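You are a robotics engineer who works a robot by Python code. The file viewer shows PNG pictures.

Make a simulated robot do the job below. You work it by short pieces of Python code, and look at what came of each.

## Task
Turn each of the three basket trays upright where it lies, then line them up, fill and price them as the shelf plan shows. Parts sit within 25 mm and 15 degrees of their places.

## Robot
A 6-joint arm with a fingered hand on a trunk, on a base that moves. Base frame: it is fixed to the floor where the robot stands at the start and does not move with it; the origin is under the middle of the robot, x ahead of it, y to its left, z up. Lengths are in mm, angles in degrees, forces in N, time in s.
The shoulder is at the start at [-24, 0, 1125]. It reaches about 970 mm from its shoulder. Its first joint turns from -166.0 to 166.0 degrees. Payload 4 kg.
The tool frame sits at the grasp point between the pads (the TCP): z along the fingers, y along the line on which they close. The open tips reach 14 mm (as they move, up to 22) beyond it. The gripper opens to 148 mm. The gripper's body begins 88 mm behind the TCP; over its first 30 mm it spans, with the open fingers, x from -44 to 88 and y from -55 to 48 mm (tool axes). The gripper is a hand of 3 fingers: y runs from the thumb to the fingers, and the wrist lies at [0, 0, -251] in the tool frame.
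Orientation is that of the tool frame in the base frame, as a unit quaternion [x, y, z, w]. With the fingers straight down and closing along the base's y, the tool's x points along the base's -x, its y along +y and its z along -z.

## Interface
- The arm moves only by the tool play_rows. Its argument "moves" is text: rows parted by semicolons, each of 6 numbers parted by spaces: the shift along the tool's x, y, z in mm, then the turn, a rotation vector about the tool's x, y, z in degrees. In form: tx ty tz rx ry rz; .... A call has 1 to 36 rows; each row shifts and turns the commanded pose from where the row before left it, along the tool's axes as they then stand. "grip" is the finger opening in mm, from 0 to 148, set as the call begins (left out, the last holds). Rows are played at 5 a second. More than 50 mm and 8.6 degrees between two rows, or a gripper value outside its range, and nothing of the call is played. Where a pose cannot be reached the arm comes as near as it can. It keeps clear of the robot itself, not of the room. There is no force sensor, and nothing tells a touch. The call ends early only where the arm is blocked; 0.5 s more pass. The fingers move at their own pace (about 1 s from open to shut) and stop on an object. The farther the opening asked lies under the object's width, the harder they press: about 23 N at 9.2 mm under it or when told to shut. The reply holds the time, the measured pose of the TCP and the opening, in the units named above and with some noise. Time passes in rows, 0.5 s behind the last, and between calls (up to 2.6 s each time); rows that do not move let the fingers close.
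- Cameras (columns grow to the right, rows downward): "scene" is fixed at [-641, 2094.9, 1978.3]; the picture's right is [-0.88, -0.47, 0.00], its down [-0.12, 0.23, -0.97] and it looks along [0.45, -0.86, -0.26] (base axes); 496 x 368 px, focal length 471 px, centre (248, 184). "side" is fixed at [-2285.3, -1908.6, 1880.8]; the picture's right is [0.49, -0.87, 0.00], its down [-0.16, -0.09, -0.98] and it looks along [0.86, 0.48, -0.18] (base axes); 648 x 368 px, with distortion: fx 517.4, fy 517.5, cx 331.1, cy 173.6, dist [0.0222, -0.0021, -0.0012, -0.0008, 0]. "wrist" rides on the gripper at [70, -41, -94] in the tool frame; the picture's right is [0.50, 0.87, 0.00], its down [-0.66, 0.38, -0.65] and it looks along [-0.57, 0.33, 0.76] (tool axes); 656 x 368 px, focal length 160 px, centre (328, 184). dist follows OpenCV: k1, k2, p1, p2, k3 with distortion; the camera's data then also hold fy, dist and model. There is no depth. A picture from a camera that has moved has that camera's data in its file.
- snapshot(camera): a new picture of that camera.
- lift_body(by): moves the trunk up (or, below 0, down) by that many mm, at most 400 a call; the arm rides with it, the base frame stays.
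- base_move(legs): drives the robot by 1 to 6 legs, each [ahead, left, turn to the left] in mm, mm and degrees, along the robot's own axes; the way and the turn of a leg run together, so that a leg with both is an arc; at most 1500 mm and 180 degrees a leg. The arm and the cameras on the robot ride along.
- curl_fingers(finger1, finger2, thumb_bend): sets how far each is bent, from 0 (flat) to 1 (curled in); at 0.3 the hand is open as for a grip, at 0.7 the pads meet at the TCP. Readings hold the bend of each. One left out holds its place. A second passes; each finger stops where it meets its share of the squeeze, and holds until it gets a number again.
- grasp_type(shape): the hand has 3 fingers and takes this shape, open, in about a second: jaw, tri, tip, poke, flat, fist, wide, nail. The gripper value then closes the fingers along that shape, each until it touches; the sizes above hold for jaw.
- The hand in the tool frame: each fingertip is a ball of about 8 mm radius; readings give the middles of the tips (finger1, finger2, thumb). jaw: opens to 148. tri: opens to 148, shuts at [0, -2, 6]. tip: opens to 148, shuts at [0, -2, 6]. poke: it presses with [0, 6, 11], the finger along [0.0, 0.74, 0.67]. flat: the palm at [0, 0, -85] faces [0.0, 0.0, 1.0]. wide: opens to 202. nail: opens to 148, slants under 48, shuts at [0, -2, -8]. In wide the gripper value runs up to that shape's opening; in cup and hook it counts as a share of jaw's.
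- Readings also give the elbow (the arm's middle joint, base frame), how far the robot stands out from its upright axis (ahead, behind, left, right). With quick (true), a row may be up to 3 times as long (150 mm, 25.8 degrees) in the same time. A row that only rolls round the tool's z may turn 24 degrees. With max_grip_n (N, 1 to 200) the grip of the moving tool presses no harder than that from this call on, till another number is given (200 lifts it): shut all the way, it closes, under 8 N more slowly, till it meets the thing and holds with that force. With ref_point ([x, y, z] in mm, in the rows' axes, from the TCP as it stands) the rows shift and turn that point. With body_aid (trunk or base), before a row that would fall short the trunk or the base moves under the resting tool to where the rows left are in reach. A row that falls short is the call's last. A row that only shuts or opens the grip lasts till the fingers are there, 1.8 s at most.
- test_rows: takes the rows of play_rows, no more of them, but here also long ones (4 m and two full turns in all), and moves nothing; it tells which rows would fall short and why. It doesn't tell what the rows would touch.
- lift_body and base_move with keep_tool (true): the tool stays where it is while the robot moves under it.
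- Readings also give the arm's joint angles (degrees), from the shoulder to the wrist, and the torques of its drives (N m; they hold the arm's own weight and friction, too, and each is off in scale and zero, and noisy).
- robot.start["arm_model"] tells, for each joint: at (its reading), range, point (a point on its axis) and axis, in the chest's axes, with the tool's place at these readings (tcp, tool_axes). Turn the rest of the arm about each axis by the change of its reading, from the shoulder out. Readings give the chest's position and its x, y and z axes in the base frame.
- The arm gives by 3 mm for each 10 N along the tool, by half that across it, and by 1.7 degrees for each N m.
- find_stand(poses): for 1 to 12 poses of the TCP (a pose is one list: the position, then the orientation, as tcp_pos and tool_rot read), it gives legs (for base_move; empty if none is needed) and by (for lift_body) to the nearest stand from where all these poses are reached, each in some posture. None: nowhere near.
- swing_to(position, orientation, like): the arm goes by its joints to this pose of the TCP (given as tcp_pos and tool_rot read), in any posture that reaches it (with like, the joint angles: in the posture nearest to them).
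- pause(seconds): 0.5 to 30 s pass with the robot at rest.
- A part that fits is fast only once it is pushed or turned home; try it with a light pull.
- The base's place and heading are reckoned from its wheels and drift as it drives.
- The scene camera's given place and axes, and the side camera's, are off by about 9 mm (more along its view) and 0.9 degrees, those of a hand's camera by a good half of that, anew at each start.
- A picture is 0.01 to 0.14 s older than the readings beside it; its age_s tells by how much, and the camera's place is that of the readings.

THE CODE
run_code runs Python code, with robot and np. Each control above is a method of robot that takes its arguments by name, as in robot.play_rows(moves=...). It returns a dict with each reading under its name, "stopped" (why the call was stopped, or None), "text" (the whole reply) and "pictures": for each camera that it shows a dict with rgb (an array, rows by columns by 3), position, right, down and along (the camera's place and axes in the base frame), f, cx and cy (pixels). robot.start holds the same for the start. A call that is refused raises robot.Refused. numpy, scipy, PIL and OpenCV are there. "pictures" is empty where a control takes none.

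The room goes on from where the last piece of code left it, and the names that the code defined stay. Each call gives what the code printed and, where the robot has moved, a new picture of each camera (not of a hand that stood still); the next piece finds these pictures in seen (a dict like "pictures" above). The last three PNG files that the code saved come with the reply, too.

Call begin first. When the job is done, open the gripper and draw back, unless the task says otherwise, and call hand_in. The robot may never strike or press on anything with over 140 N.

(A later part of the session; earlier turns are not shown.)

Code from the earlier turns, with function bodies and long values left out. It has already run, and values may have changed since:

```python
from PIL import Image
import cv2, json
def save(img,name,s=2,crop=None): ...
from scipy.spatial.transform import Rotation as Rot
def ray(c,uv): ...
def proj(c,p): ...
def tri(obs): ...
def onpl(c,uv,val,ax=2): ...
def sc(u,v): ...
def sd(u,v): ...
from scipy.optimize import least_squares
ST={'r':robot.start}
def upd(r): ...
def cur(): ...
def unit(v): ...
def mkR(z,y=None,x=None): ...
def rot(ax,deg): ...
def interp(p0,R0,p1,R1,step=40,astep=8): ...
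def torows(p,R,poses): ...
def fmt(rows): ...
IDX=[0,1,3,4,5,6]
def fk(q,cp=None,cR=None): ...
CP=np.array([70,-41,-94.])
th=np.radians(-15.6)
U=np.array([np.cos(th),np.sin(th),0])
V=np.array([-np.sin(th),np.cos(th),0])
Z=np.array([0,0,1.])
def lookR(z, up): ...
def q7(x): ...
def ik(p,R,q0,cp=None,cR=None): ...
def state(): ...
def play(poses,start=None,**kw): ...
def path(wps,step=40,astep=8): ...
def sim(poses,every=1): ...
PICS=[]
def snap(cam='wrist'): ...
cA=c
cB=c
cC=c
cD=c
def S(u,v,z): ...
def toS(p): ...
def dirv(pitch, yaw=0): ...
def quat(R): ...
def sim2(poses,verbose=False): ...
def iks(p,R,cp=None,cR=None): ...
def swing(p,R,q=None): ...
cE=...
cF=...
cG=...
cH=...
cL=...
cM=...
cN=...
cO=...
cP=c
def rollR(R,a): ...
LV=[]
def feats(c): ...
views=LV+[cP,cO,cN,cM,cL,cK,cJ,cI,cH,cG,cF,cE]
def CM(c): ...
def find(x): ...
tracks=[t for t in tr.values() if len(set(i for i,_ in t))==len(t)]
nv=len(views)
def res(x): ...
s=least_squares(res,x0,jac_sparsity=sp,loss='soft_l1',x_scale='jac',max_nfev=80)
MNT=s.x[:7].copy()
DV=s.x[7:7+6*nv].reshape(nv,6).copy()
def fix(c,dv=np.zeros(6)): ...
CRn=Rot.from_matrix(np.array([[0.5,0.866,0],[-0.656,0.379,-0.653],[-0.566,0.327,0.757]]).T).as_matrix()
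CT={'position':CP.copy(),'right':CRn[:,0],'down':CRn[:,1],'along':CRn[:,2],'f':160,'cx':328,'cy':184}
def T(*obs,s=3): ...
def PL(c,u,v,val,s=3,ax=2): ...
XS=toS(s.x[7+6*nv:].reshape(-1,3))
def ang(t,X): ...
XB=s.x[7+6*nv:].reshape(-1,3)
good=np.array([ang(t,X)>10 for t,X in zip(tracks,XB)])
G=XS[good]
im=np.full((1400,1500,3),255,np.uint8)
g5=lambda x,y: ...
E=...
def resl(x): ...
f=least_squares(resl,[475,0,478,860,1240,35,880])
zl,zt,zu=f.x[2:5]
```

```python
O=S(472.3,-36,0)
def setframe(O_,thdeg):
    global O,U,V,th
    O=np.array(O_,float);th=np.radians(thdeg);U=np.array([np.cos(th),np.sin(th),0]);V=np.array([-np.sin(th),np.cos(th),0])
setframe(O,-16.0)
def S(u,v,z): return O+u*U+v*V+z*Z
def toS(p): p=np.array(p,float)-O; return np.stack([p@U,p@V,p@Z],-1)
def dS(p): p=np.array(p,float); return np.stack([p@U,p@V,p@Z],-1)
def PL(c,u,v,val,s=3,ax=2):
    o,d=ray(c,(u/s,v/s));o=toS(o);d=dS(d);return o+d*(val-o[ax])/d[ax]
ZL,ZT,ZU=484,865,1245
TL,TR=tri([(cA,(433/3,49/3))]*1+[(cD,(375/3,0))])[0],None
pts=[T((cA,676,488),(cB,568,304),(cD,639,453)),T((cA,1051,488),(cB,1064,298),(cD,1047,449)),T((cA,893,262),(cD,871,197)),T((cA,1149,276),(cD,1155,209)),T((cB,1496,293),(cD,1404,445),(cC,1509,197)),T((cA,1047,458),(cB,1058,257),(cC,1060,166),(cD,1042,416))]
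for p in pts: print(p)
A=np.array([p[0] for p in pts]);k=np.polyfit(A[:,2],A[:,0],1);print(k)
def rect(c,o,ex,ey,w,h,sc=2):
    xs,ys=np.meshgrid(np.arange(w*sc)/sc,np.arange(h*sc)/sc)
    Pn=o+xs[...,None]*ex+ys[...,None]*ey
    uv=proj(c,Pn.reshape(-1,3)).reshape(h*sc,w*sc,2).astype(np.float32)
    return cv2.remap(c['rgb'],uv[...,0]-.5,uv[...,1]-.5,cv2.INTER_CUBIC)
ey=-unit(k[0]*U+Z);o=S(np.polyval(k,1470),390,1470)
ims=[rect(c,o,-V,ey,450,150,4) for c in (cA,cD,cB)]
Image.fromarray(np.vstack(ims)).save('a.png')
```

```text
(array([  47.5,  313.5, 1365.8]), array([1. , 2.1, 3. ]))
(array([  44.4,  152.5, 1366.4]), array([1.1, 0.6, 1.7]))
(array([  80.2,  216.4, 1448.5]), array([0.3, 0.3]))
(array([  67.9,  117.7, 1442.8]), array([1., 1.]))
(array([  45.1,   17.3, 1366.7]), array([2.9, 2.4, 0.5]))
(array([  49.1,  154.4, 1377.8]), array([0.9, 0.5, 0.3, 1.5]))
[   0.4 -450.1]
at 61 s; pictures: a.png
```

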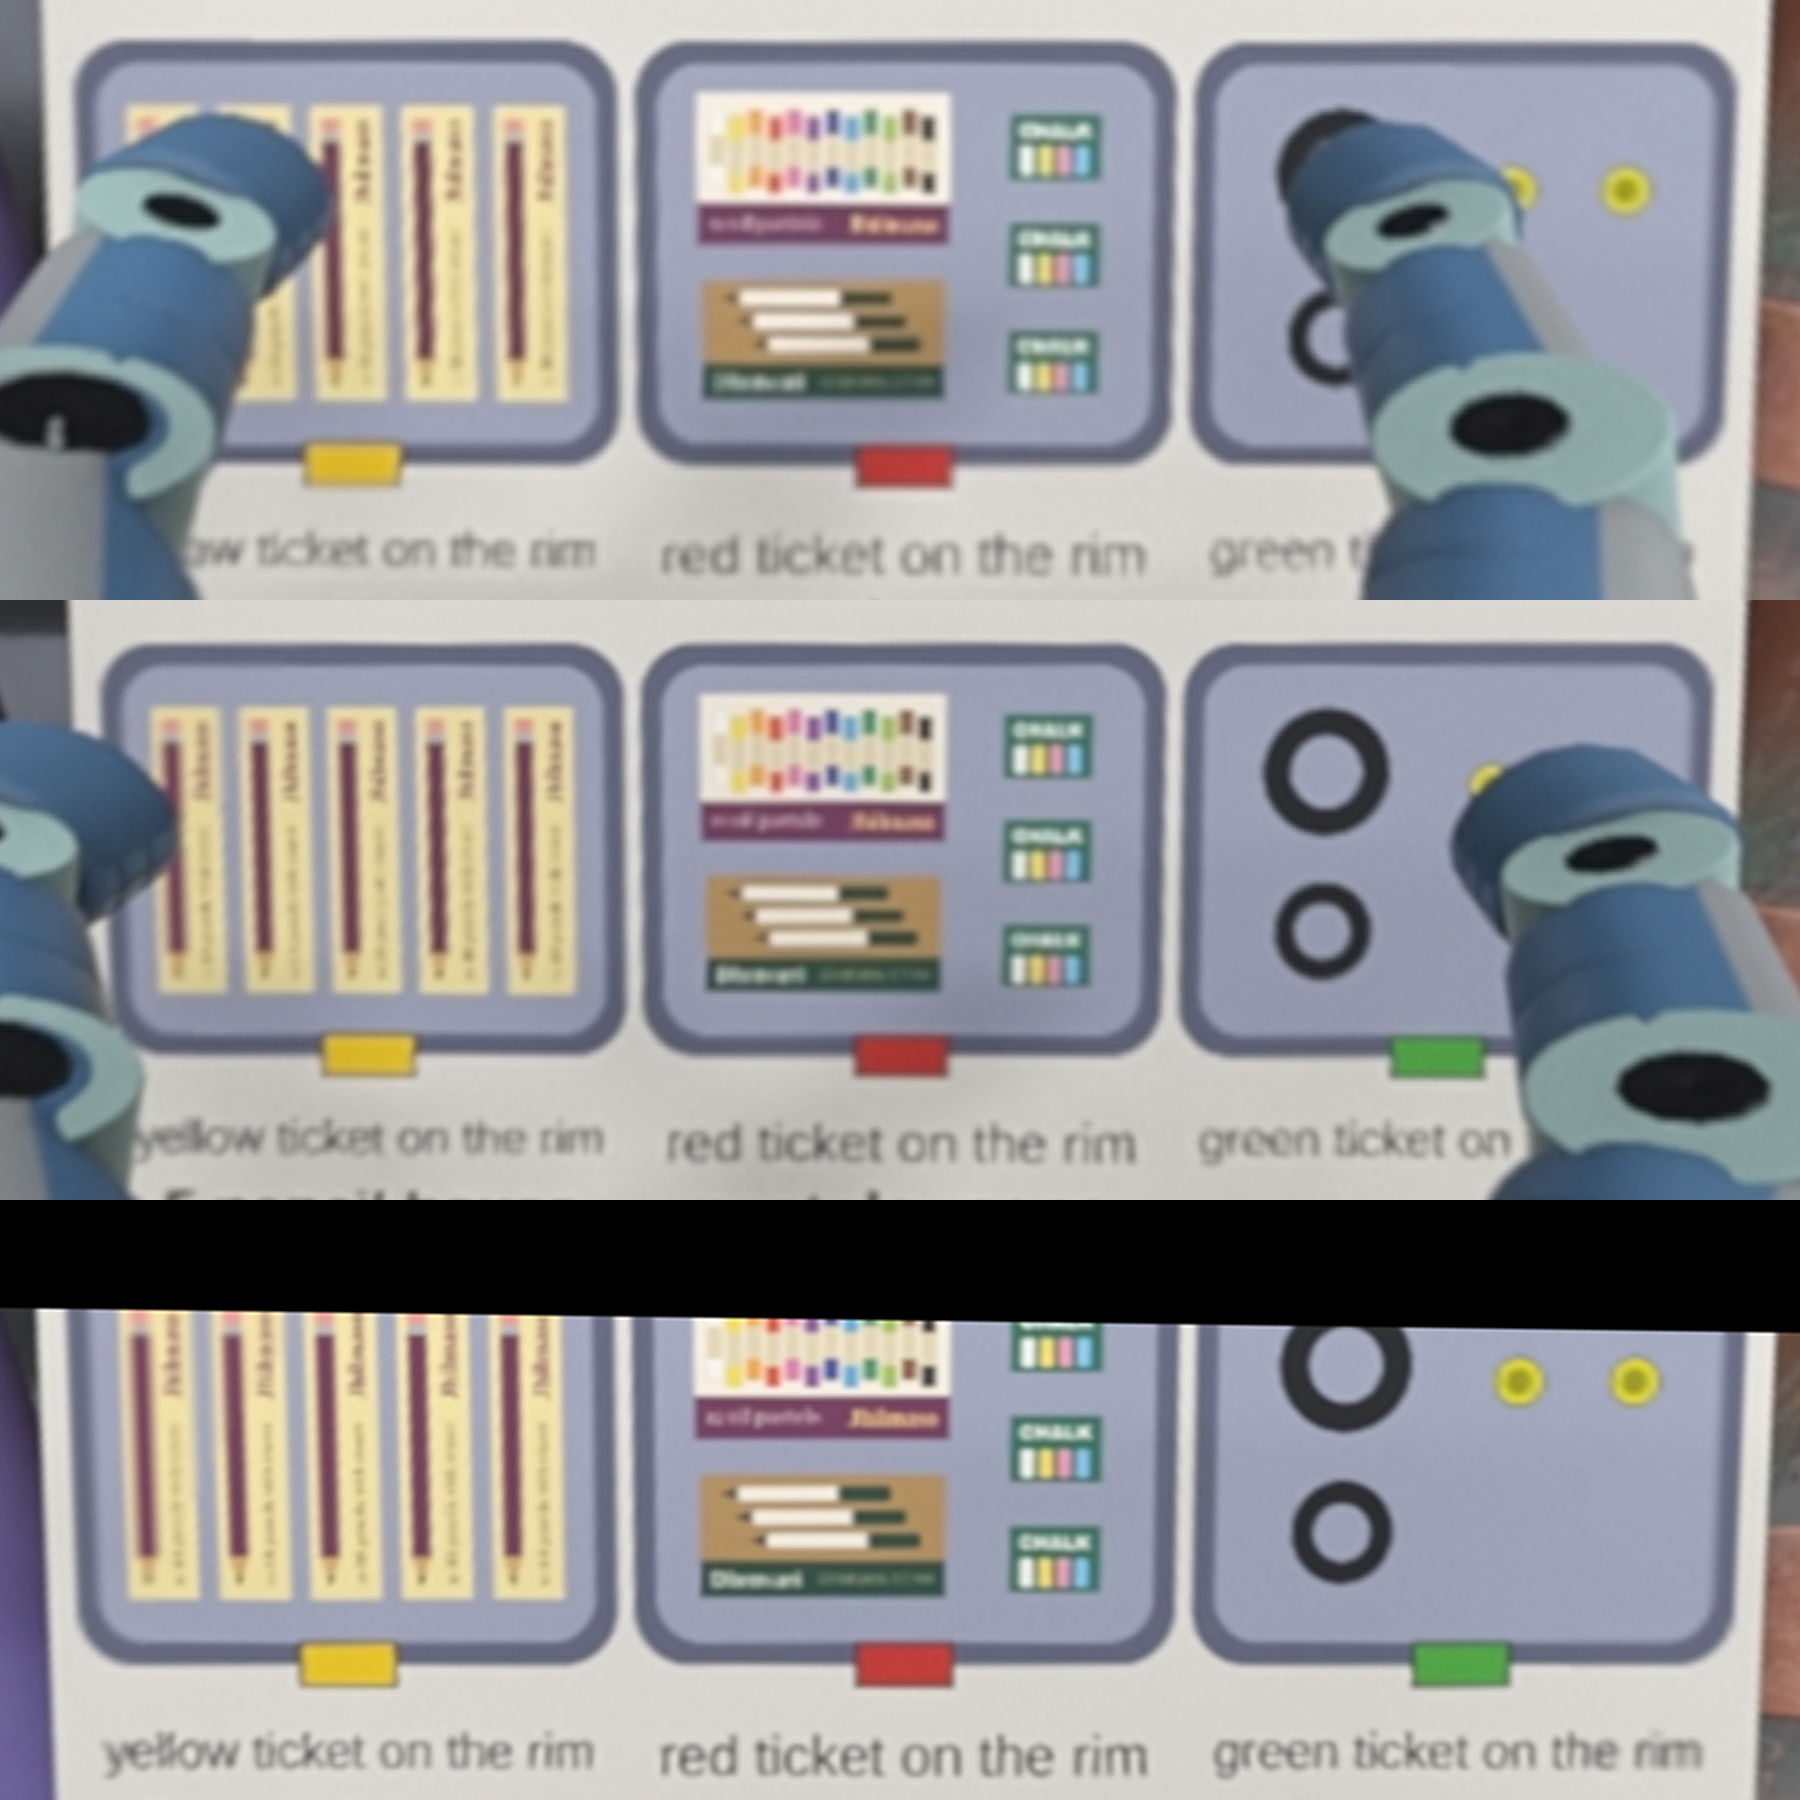

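```python
def top(c,z,u0,u1,v0,v1,sc=2,grid=50,mask=False):
    # picture: right = -v, up = +u
    im=rect(c,S(u1,v1,z),-V,-U,int(v1-v0),int(u1-u0),sc).copy()
    if grid:
        ov=im.copy()
        for u in range(int(np.ceil(u0/grid))*grid,int(u1)+1,grid):
            y=int((u1-u)*sc);cv2.line(ov,(0,y),(im.shape[1],y),(0,255,255),1)
        for v in range(int(np.ceil(v0/grid))*grid,int(v1)+1,grid):
            x=int((v1-v)*sc);cv2.line(ov,(x,0),(x,im.shape[0]),(0,255,255),1)
        im=cv2.addWeighted(im,.7,ov,.3,0)
        for u in range(int(np.ceil(u0/grid))*grid,int(u1)+1,grid): cv2.putText(im,str(u),(2,int((u1-u)*sc)+4),0,.45,(255,255,255),1)
        for v in range(int(np.ceil(v0/grid))*grid,int(v1)+1,grid): cv2.putText(im,str(v),(int((v1-v)*sc)-14,12),0,.45,(255,255,255),1)
    return im
def sv(im,n='a.png'): Image.fromarray(im).save(n)
sv(top(LV[1],503,0,400,-600,0,3),'a.png');sv(top(LV[7],503,0,400,0,600,3),'b.png');sv(top(LV[0],503,0,400,-300,300,3),'c.png')
```

```text
at 61 s; pictures: a.png, b.png, c.png
```

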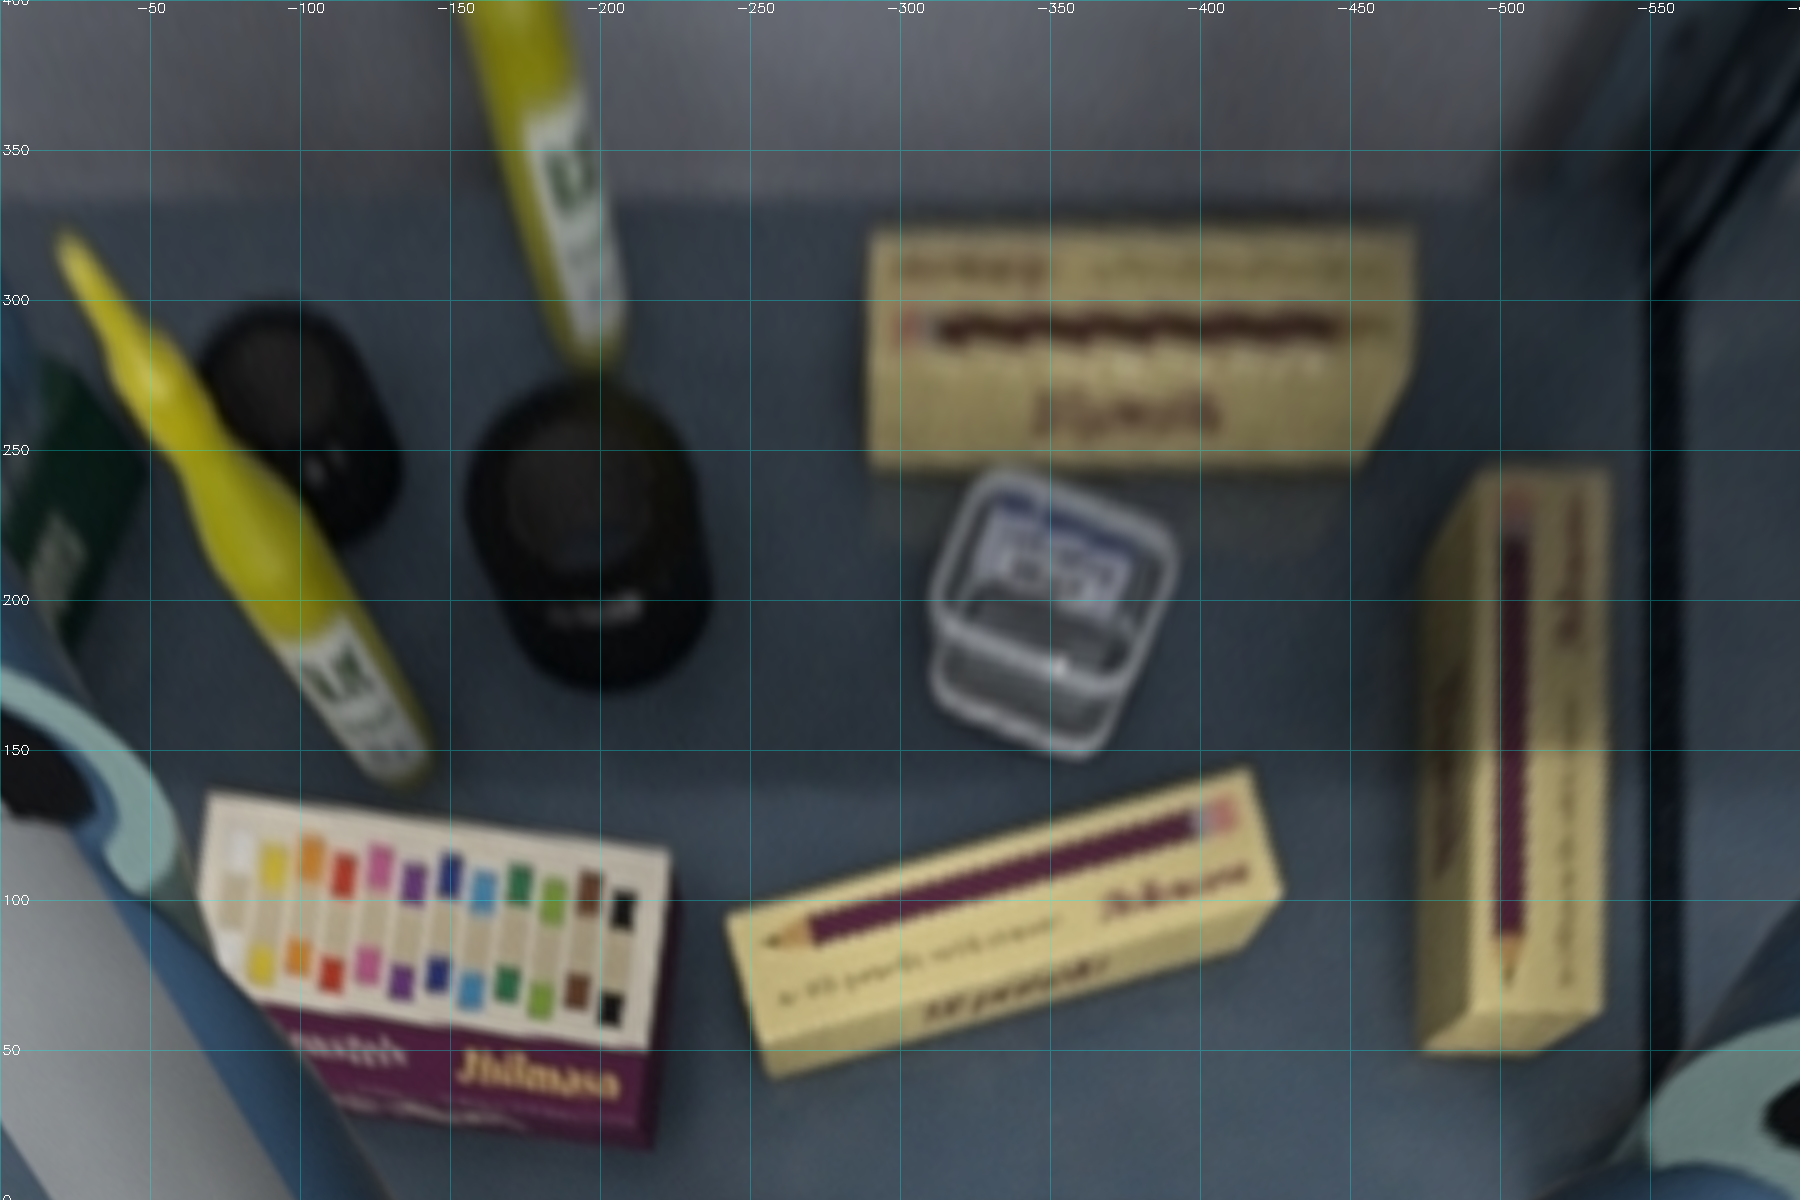

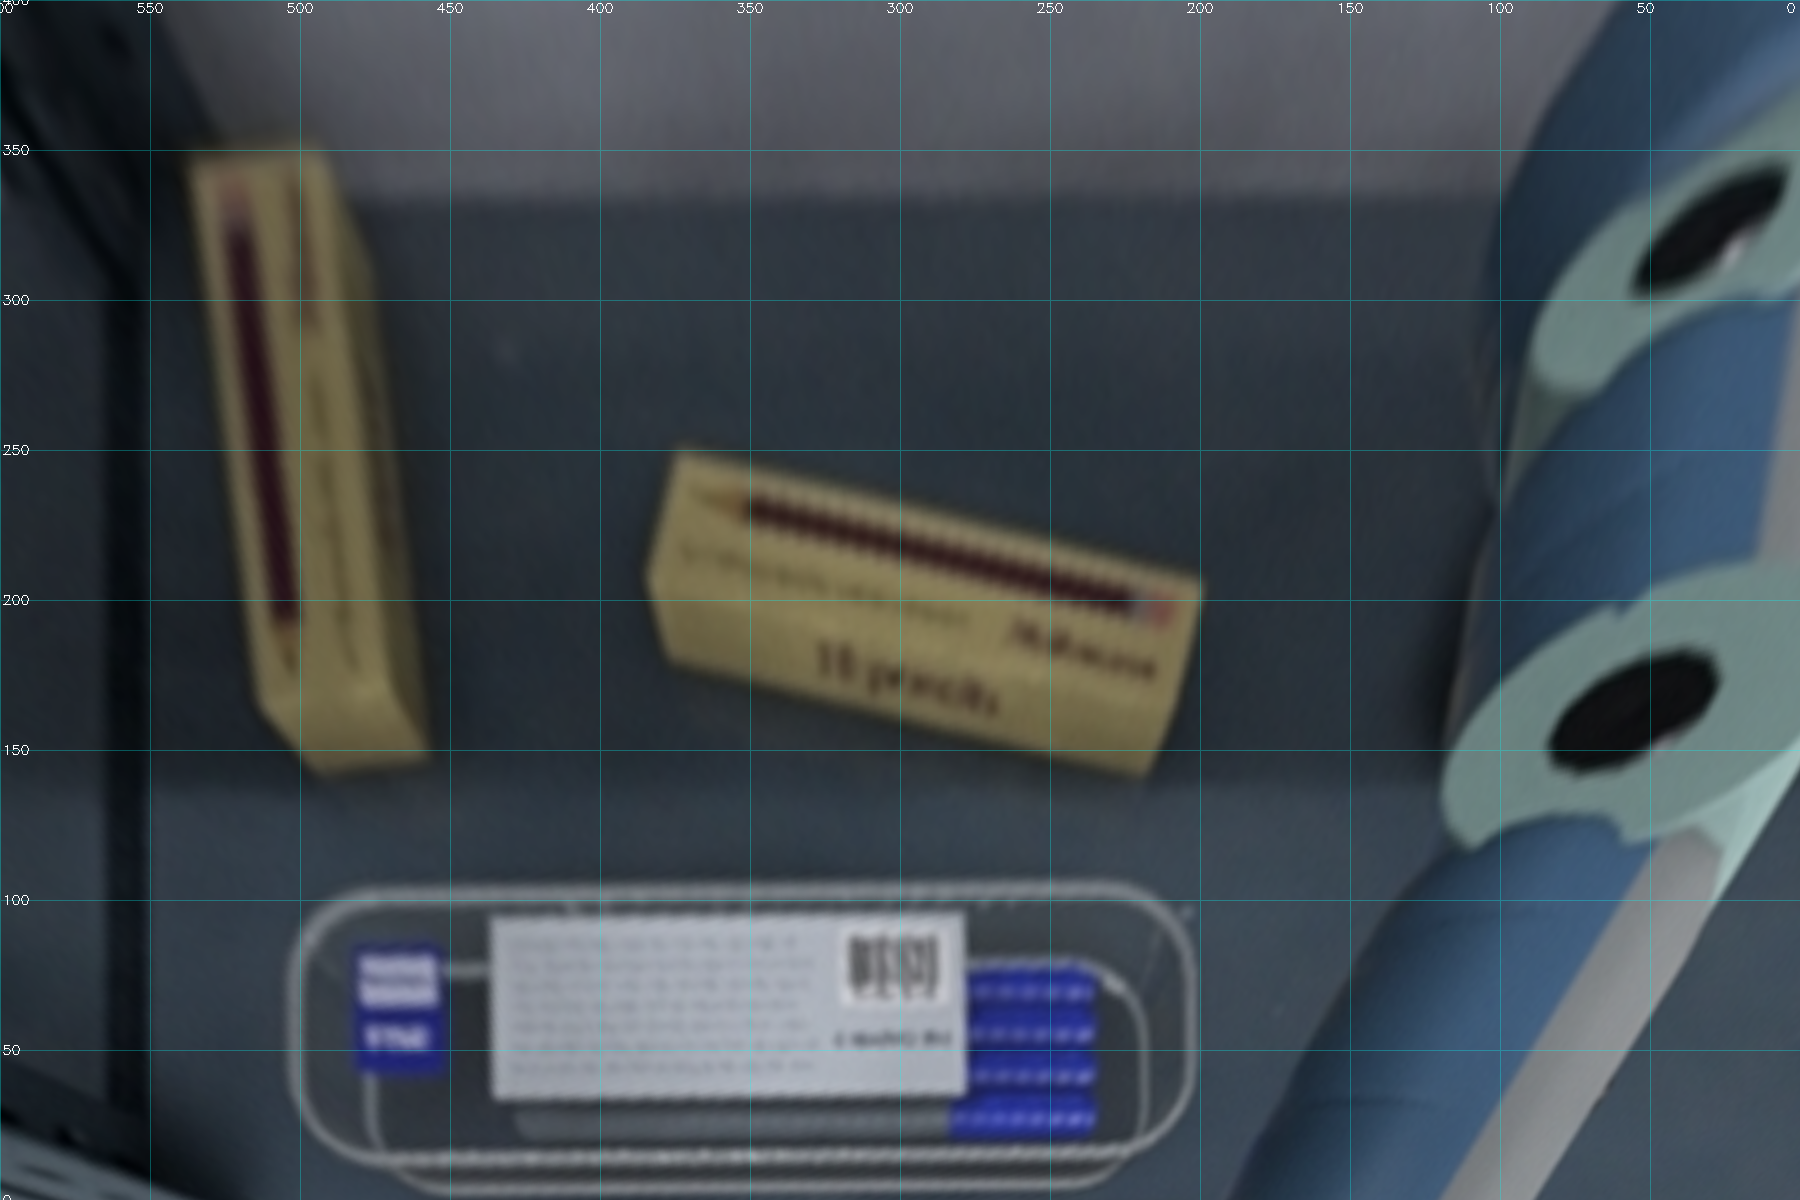

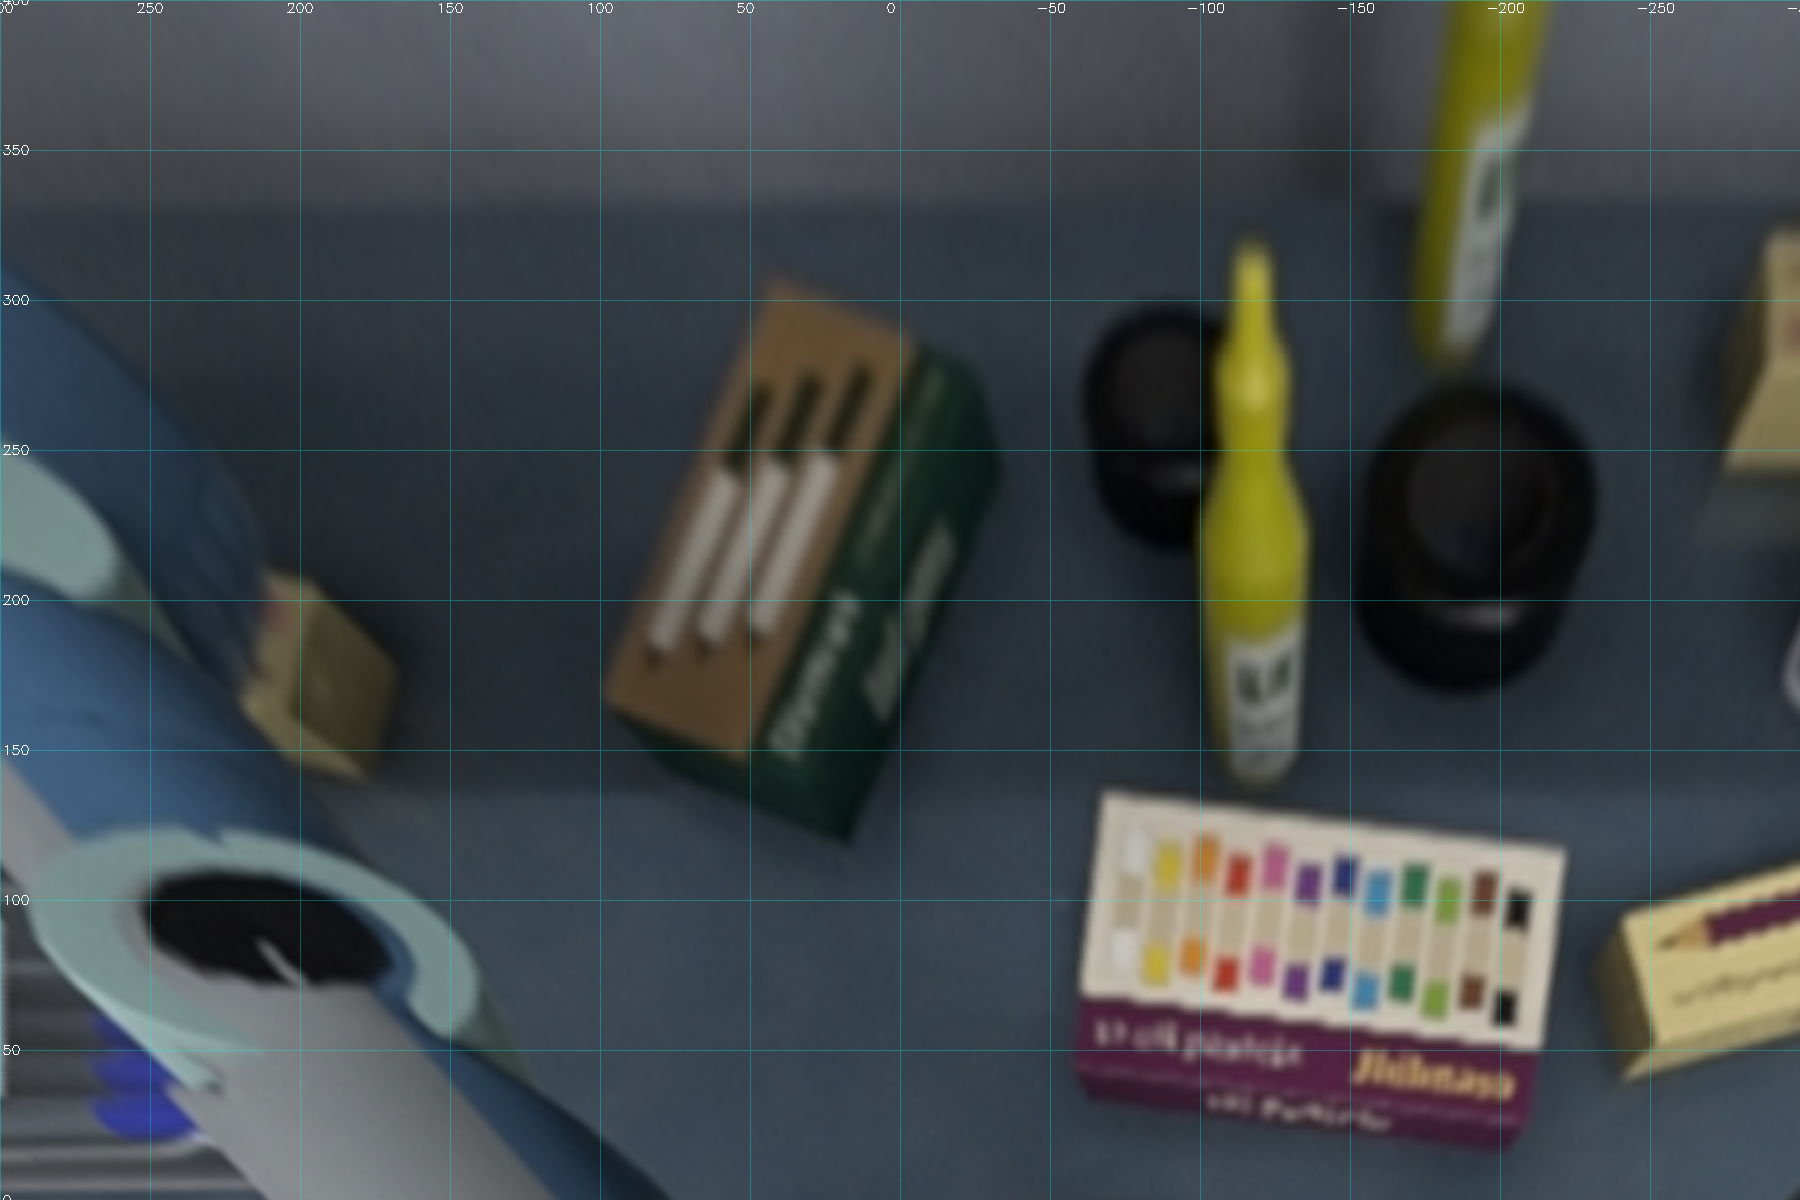

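```python
def rrect(cu,cv,z,L,W,r,yaw=0,tilt=0):
    pts=[]
    for sx,sy,a0 in ((1,1,0),(-1,1,90),(-1,-1,180),(1,-1,270)):
        for a in np.radians(np.linspace(a0,a0+90,7)): pts.append((sx*(W/2-r)+r*np.cos(a),sy*(L/2-r)+r*np.sin(a)))
    pts=np.array(pts+[pts[0]]);y=np.radians(yaw)
    return np.array([S(cu+a*np.cos(y)-b*np.sin(y),cv+a*np.sin(y)+b*np.cos(y),z+a*np.tan(np.radians(tilt))) for a,b in pts])
def ovl(c,curves,s=3,crop=None,cols=((255,255,0),(0,255,255),(255,0,0),(0,255,0))):
    im=cv2.resize(c['rgb'],None,fx=s,fy=s,interpolation=cv2.INTER_CUBIC)
    for i,cu in enumerate(curves):
        cu=np.atleast_2d(cu)
        if ((cu-c['position'])@c['along']).min()<5: continue
        uv=proj(c,cu)*s
        if len(uv)==1: cv2.circle(im,tuple(int(x) for x in uv[0]),4,cols[i%len(cols)],1)
        else: cv2.polylines(im,[np.round(uv*8).astype(np.int32)],False,cols[i%len(cols)],1,cv2.LINE_AA,3)
    if crop: im=im[crop[1]*s:crop[3]*s,crop[0]*s:crop[2]*s]
    return im
L1=T((cM,753,282),(cN,1050,293),(cO,388,169));L2=T((cL,1017,261),(cM,1360,278),(cN,1742,313),(cO,1025,133));L3=T((cH,996,286),(cL,1612,255),(cO,1638,121));print(L1,L2,L3)
cur_=[]
for Lb in (L1,L2,L3):
    u,v,z=Lb[0];cur_+=[rrect(u,v,875,330,257,40),rrect(u,v,950,270,197,20)]
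sv(np.vstack([ovl(c,cur_,3,(0,20,656,210),cols=((255,255,0),(0,255,255))) for c in (cO,cM,cH)]))
```

```text
(array([165. , 369.9, 948.4]), array([0.8, 0.5, 0.5])) (array([211.2,  10.5, 948.6]), array([1.4, 1. , 0.8, 0.4])) (array([ 214.6, -358.6,  949.8]), array([1.6, 3.4, 3.3]))
at 61 s; pictures: a.png
```

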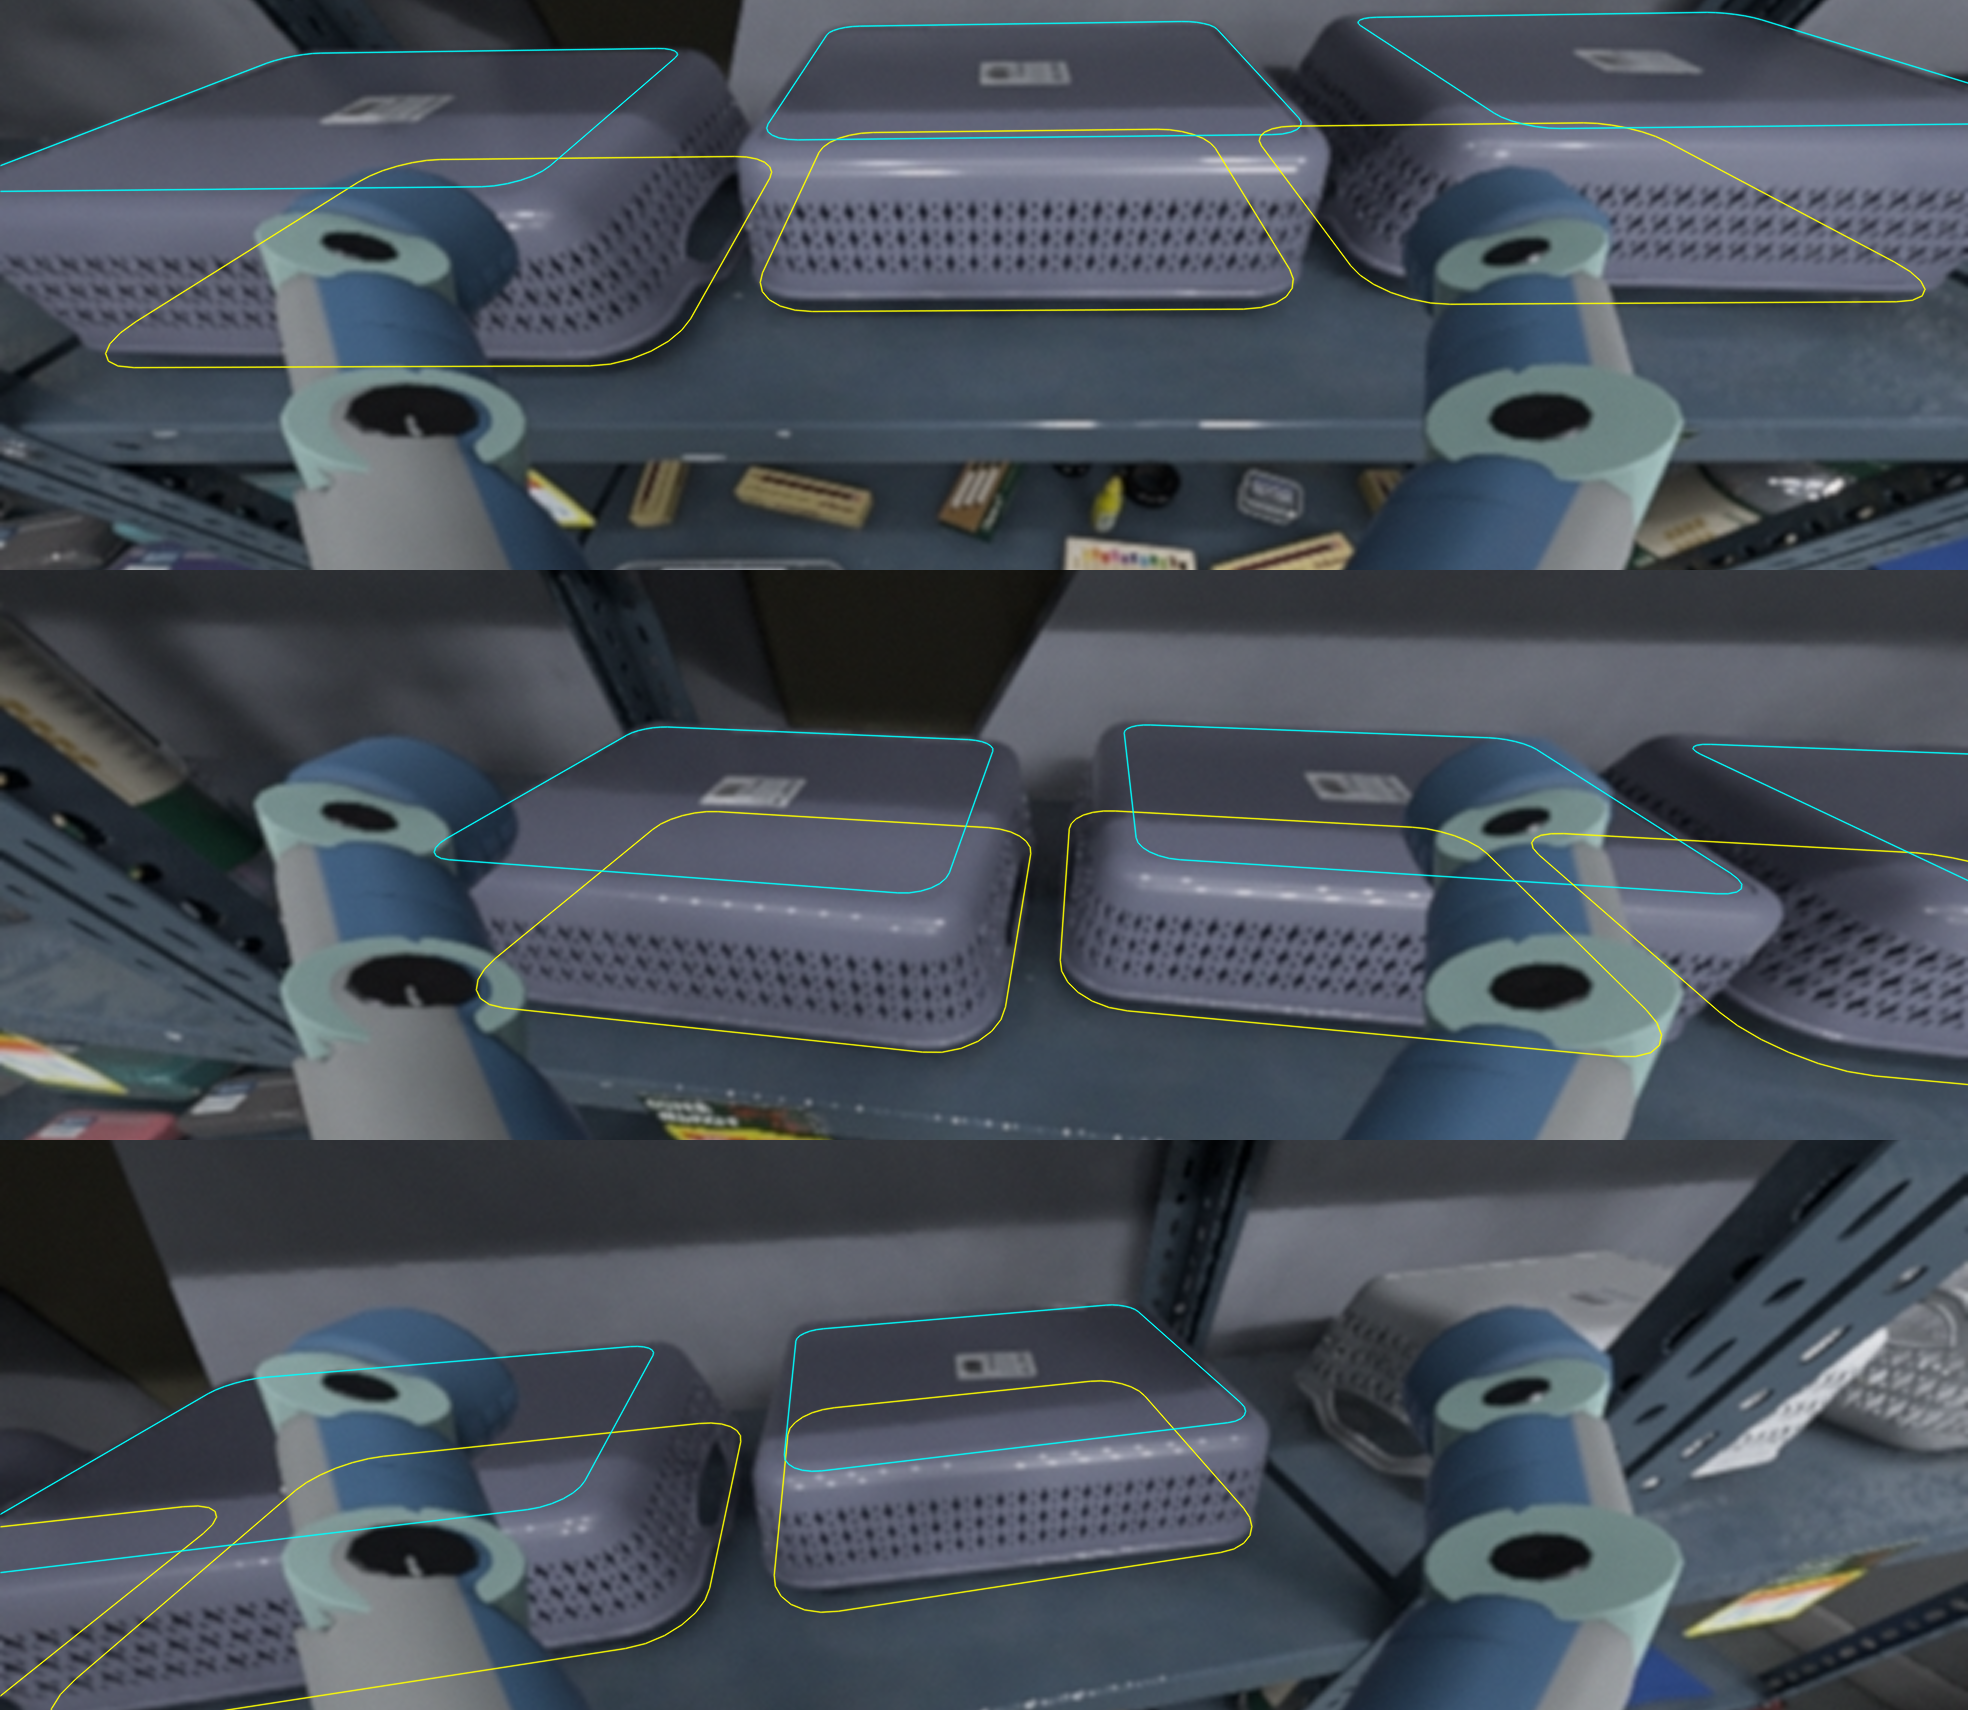

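```python
CMD=[None]
def cmd():
    if CMD[0] is None: CMD[0]=cur()
    return CMD[0]
def resync(): CMD[0]=cur()
def fuse(k=0.3):
    p,R=cmd();q,Q=cur()
    if np.linalg.norm(p-q)>8: print('cmd off by',dS(q-p)); CMD[0]=(q,Q);return
    CMD[0]=(p+k*(q-p),R@Rot.from_rotvec(k*Rot.from_matrix(R.T@Q).as_rotvec()).as_matrix())
def path(wps,step=40,astep=8):
    p,R=cmd();out=[]
    for q,Q in wps:
        if Q is None: Q=R
        q=p if q is None else np.array(q,float)
        out+=interp(p,R,q,Q,step,astep);p,R=q,Q
    return out
def play(poses,free=True,**kw):
    p,R=cmd();rows=torows(p,R,poses)
    for i in range(0,len(rows),36):
        r=upd(robot.play_rows(moves=fmt(rows[i:i+36]),**kw))
        if r['stopped']: resync();return r
    CMD[0]=poses[-1]
    if free: fuse()
    return r
def state():
    r=ST['r'];p,R=cur()
    print('t',r['t'],'tcpS',toS(p),'z',np.round(dS(R[:,2]),2).tolist(),'y',np.round(dS(R[:,1]),2).tolist(),'gap',r['finger_gap'],'q',np.array(r['joint angles'])[IDX],'trunk',r['trunk travel left (down, up)'][0])
def snap(cam='wrist'):
    r=robot.snapshot(camera=cam); c=r['pictures'][cam]
    if cam=='wrist': fix(c)
    PICS.append(c); return c
def grip(g,n=1,**kw):
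    return upd(robot.play_rows(moves='; '.join(['0 0 0 0 0 0']*n),grip=g,**kw))
def tips(): return np.array(ST['r']['fingertips'])
def tipsS():
    p,R=cur(); return toS(p+tips()@R.T)
def lift(by,**kw):
    r=upd(robot.lift_body(by=float(by),**kw));resync();return r
resync()
ps=path([(S(-100,100,700),lookR(dirv(15,0),Z))])
if sim2(ps): play(ps)
lift(275);state()
upd(robot.grasp_type(shape='jaw'))
FP={}
for g in (148,120,100,80,60,40,20,0):
    r=grip(g);print(g,r['finger_gap'],r['bend'],r['fingertips']);FP[g]=snap()
sv(np.vstack([np.hstack([cv2.resize(FP[g]['rgb'],None,fx=1.5,fy=1.5,interpolation=cv2.INTER_CUBIC) for g in gg]) for gg in ((120,80),(40,0))]))
```

```text
sim: maxerr 0.0 maxdq 6.5 qmin [-26.9  27.9 107.6  11.8 -69.7 116.5] qmax [-10.6  42.7 132.5  32.3 -58.9 129.9] end [-10.6  27.9 132.5  11.8 -69.7 116.5]
t 66.5 tcpS [-99.9 101.2 977.6] z [0.97, 0.0, -0.26] y [-0.13, -0.86, -0.49] gap 187.2 q [-10.3  33.9 130.2  11.4 -67.  117.5] trunk -275.0
148 147.9 [0.29, 0.29, 0.29] [[71.3, 41.5, 6.2], [-71.8, 41.1, 5.1], [-0.2, -81.8, 6.3]]
120 117.3 [0.38, 0.38, 0.38] [[57.3, 33.6, 5.5], [-58.0, 34.1, 6.7], [0.5, -66.4, 6.1]]
100 98.6 [0.43, 0.43, 0.44] [[50.3, 28.3, 5.7], [-50.3, 27.4, 5.6], [-0.7, -57.9, 6.7]]
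80 80.0 [0.48, 0.49, 0.48] [[40.9, 23.8, 6.5], [-41.1, 23.7, 5.4], [0.0, -49.0, 5.9]]
60 60.9 [0.54, 0.54, 0.54] [[32.2, 19.0, 5.4], [-32.7, 19.4, 6.6], [-0.4, -38.0, 6.5]]
40 38.1 [0.59, 0.6, 0.6] [[24.6, 13.9, 5.6], [-23.0, 13.4, 6.7], [-0.2, -27.3, 6.6]]
20 19.7 [0.65, 0.65, 0.65] [[14.7, 8.3, 5.4], [-14.2, 9.3, 6.1], [-0.1, -17.1, 5.9]]
0 0.0 [0.7, 0.7, 0.7] [[5.9, 3.5, 5.8], [-4.9, 3.8, 7.2], [-0.3, -5.9, 5.2]]
at 77 s; pictures: scene, wrist, side, a.png
```

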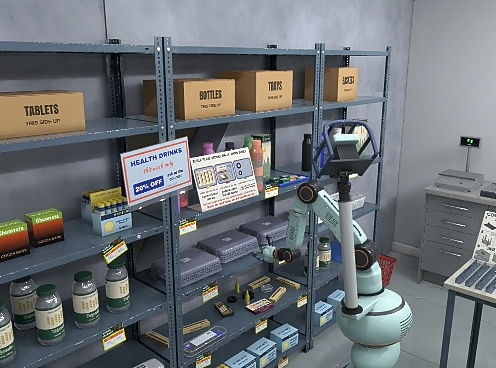

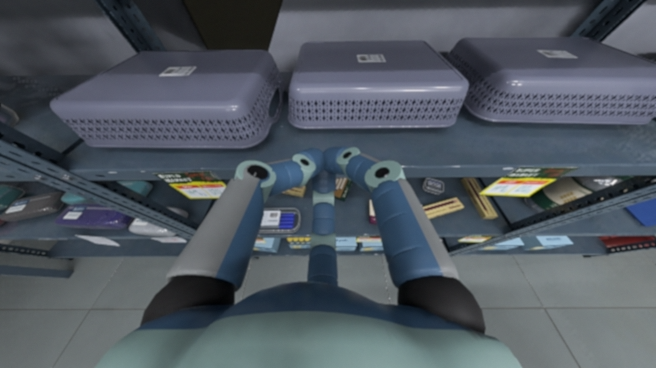

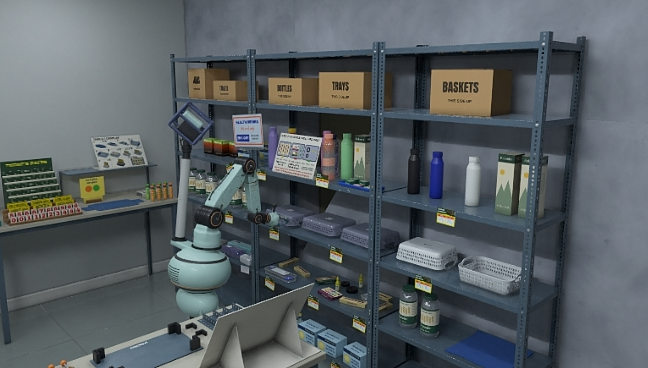

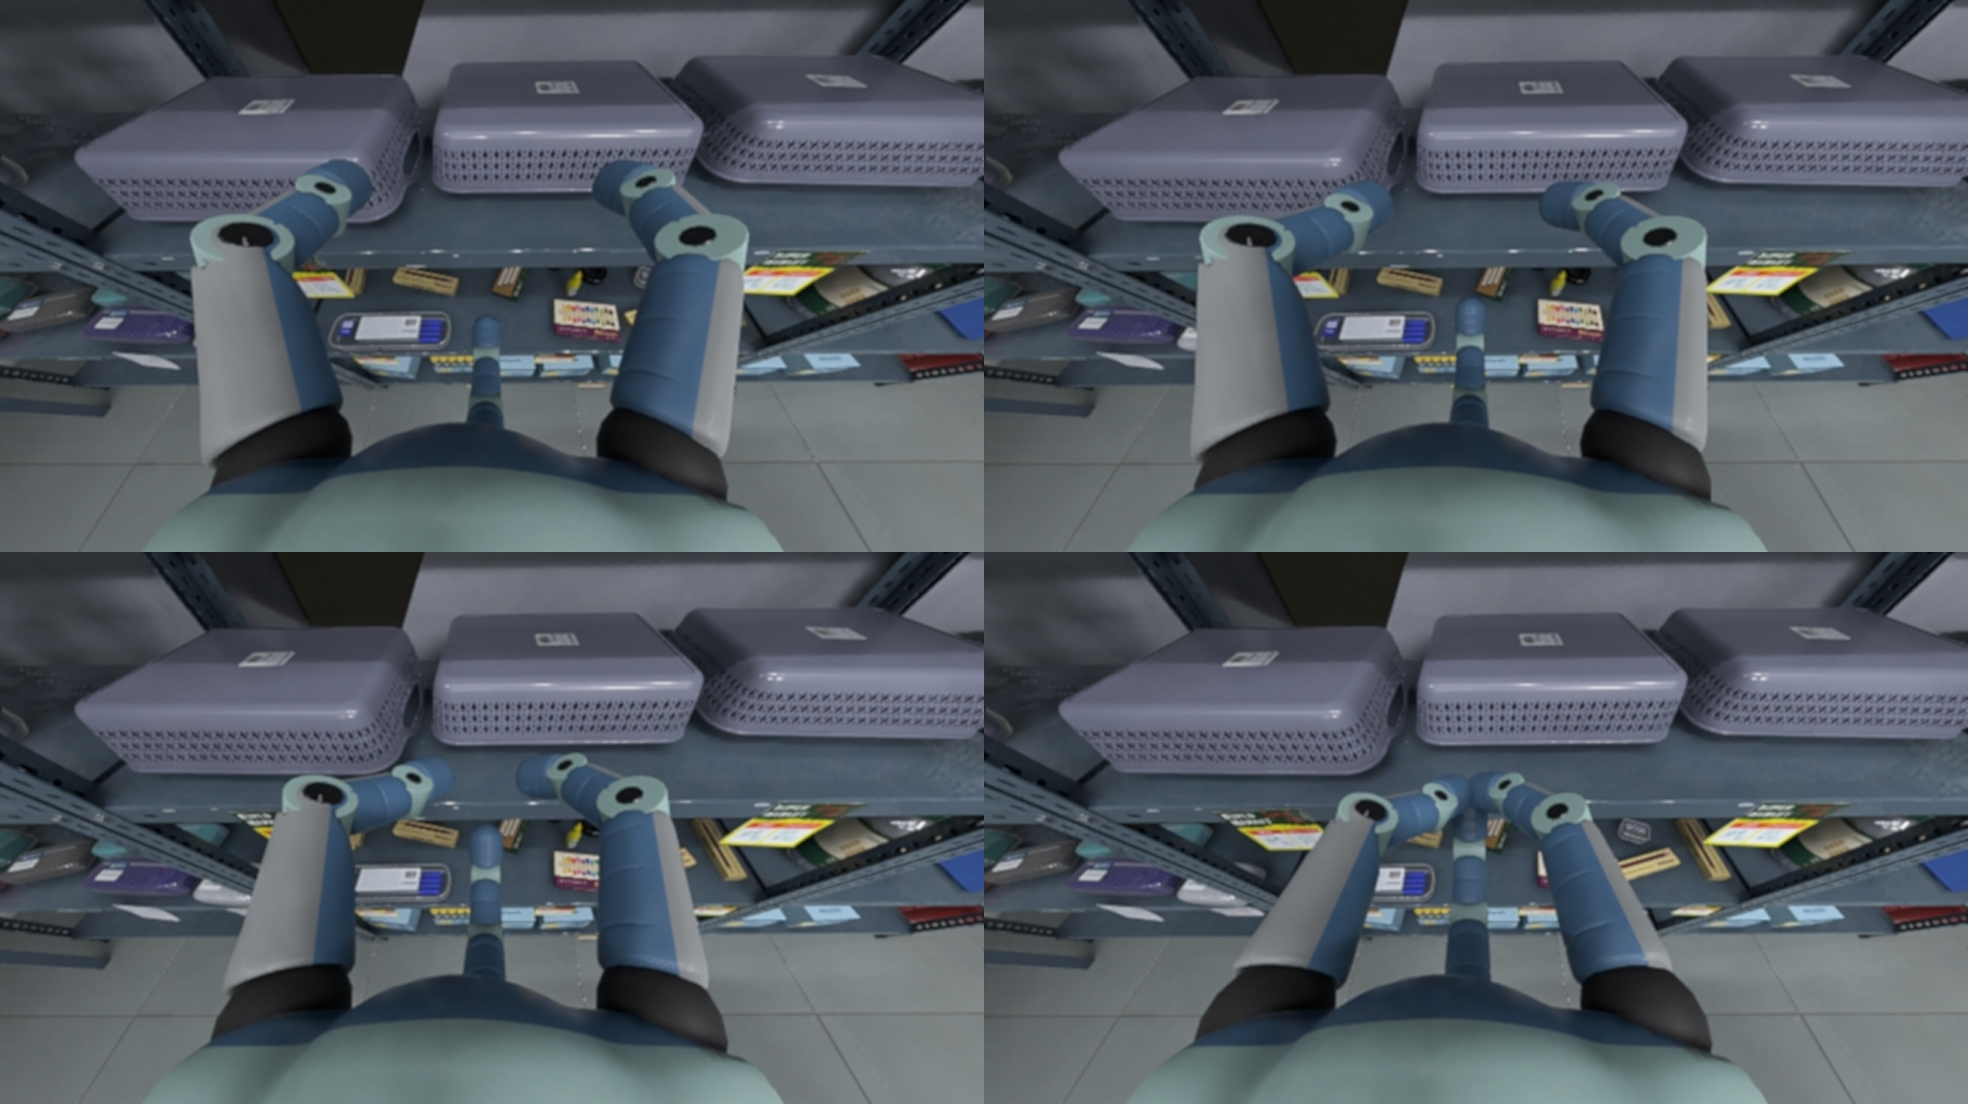

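```python
def fpl(u,v,s,off=9):
    o,d=ray(CT,(u/s,v/s));n=np.array([.5,-.866,0]);p=o+d*(off-o@n)/(d@n);return np.array([p@[.866,.5,0],p[2]])
for g,a,b,s_ in ((187,(1540,476),(1516,311),3),(148,(1382,470),(1340,345),3),(120,(699,236),(646,182),1.5),(80,(676,236),(611,194),1.5),(40,(629,243),(565,213),1.5),(0,(574,258),(522,230),1.5)):
    A,B=fpl(*a,s_,9.5),fpl(*b,s_,8.5);print(g,A,B,np.linalg.norm(A-B),np.linalg.norm(B-[g/2+8,6]))
print(fpl(1320,860,3,5))
for sh in ('nail','tip','tri'):
    upd(robot.grasp_type(shape=sh))
    for g in (100,48,30,0):
        r=grip(g);print(sh,g,r['finger_gap'],r['bend'],r['fingertips']);FP[sh,g]=snap()
upd(robot.grasp_type(shape='jaw'))
sv(np.vstack([np.hstack([cv2.resize(FP[g]['rgb'],None,fx=1.5,fy=1.5,interpolation=cv2.INTER_CUBIC) for g in gg]) for gg in ((('nail',30),('nail',0)),(('tip',48),('tri',48)))]))
```

```text
187 [ 76.6 -50.8] [ 94.9 -21.3] 34.794092485663576 28.035827788339237
148 [ 67.1 -41.8] [78.6 -9.8] 33.991506374771234 16.1332333861948
120 [ 68.1 -43.1] [71.6 -8.7] 34.52377777759917 15.146126770995728
80 [ 64.6 -40.2] [60.7 -5.8] 34.56923786872402 17.37170196937607
40 [ 54.9 -35.9] [43.4 -3.7] 34.18169261094833 18.212491769970036
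0 [ 39.7 -32.7] [24.6 -0.7] 35.37309640579854 17.8987983510649
[ 41.3 -79.4]
nail 100 99.7 [0.43, 0.43, 0.43] [[49.2, 27.8, 6.0], [-48.7, 29.0, 6.1], [0.6, -59.5, 6.6]]
nail 48 48.3 [0.61, 0.61, 0.49] [[27.2, 16.5, -8.4], [-27.7, 16.8, -8.6], [0.5, -31.7, -8.3]]
nail 30 28.6 [0.67, 0.67, 0.55] [[19.0, 11.3, -8.0], [-19.5, 10.5, -8.0], [0.1, -22.7, -7.1]]
nail 0 0.1 [0.75, 0.75, 0.65] [[6.3, 3.2, -7.9], [-5.5, 3.8, -7.9], [0.3, -6.0, -8.2]]
tip 100 97.8 [0.45, 0.44, 0.43] [[48.1, 26.8, 6.1], [-47.7, 27.3, 5.7], [-0.4, -57.4, 5.7]]
tip 48 47.9 [0.58, 0.58, 0.57] [[27.0, 16.0, 4.9], [-27.6, 15.9, 5.3], [-0.1, -31.3, 6.4]]
tip 30 29.2 [0.63, 0.63, 0.62] [[19.2, 11.8, 6.3], [-19.2, 10.9, 5.9], [-0.4, -22.2, 6.1]]
tip 0 0.0 [0.7, 0.7, 0.7] [[5.3, 4.5, 6.4], [-6.2, 4.2, 7.3], [0.9, -6.8, 5.8]]
tri 100 100.2 [0.43, 0.43, 0.43] [[50.2, 28.5, 6.9], [-49.8, 29.5, 5.0], [0.6, -58.6, 6.8]]
tri 48 47.8 [0.57, 0.57, 0.57] [[26.7, 14.9, 6.3], [-28.3, 16.3, 6.0], [0.5, -31.9, 6.3]]
tri 30 29.7 [0.64, 0.64, 0.62] [[18.0, 10.1, 4.4], [-17.5, 10.2, 4.6], [-0.6, -20.0, 4.7]]
tri 0 0.0 [0.7, 0.71, 0.7] [[4.8, 3.8, 6.1], [-6.1, 2.8, 6.2], [-0.4, -6.1, 6.7]]
at 98 s; pictures: scene, wrist, side, a.png
```

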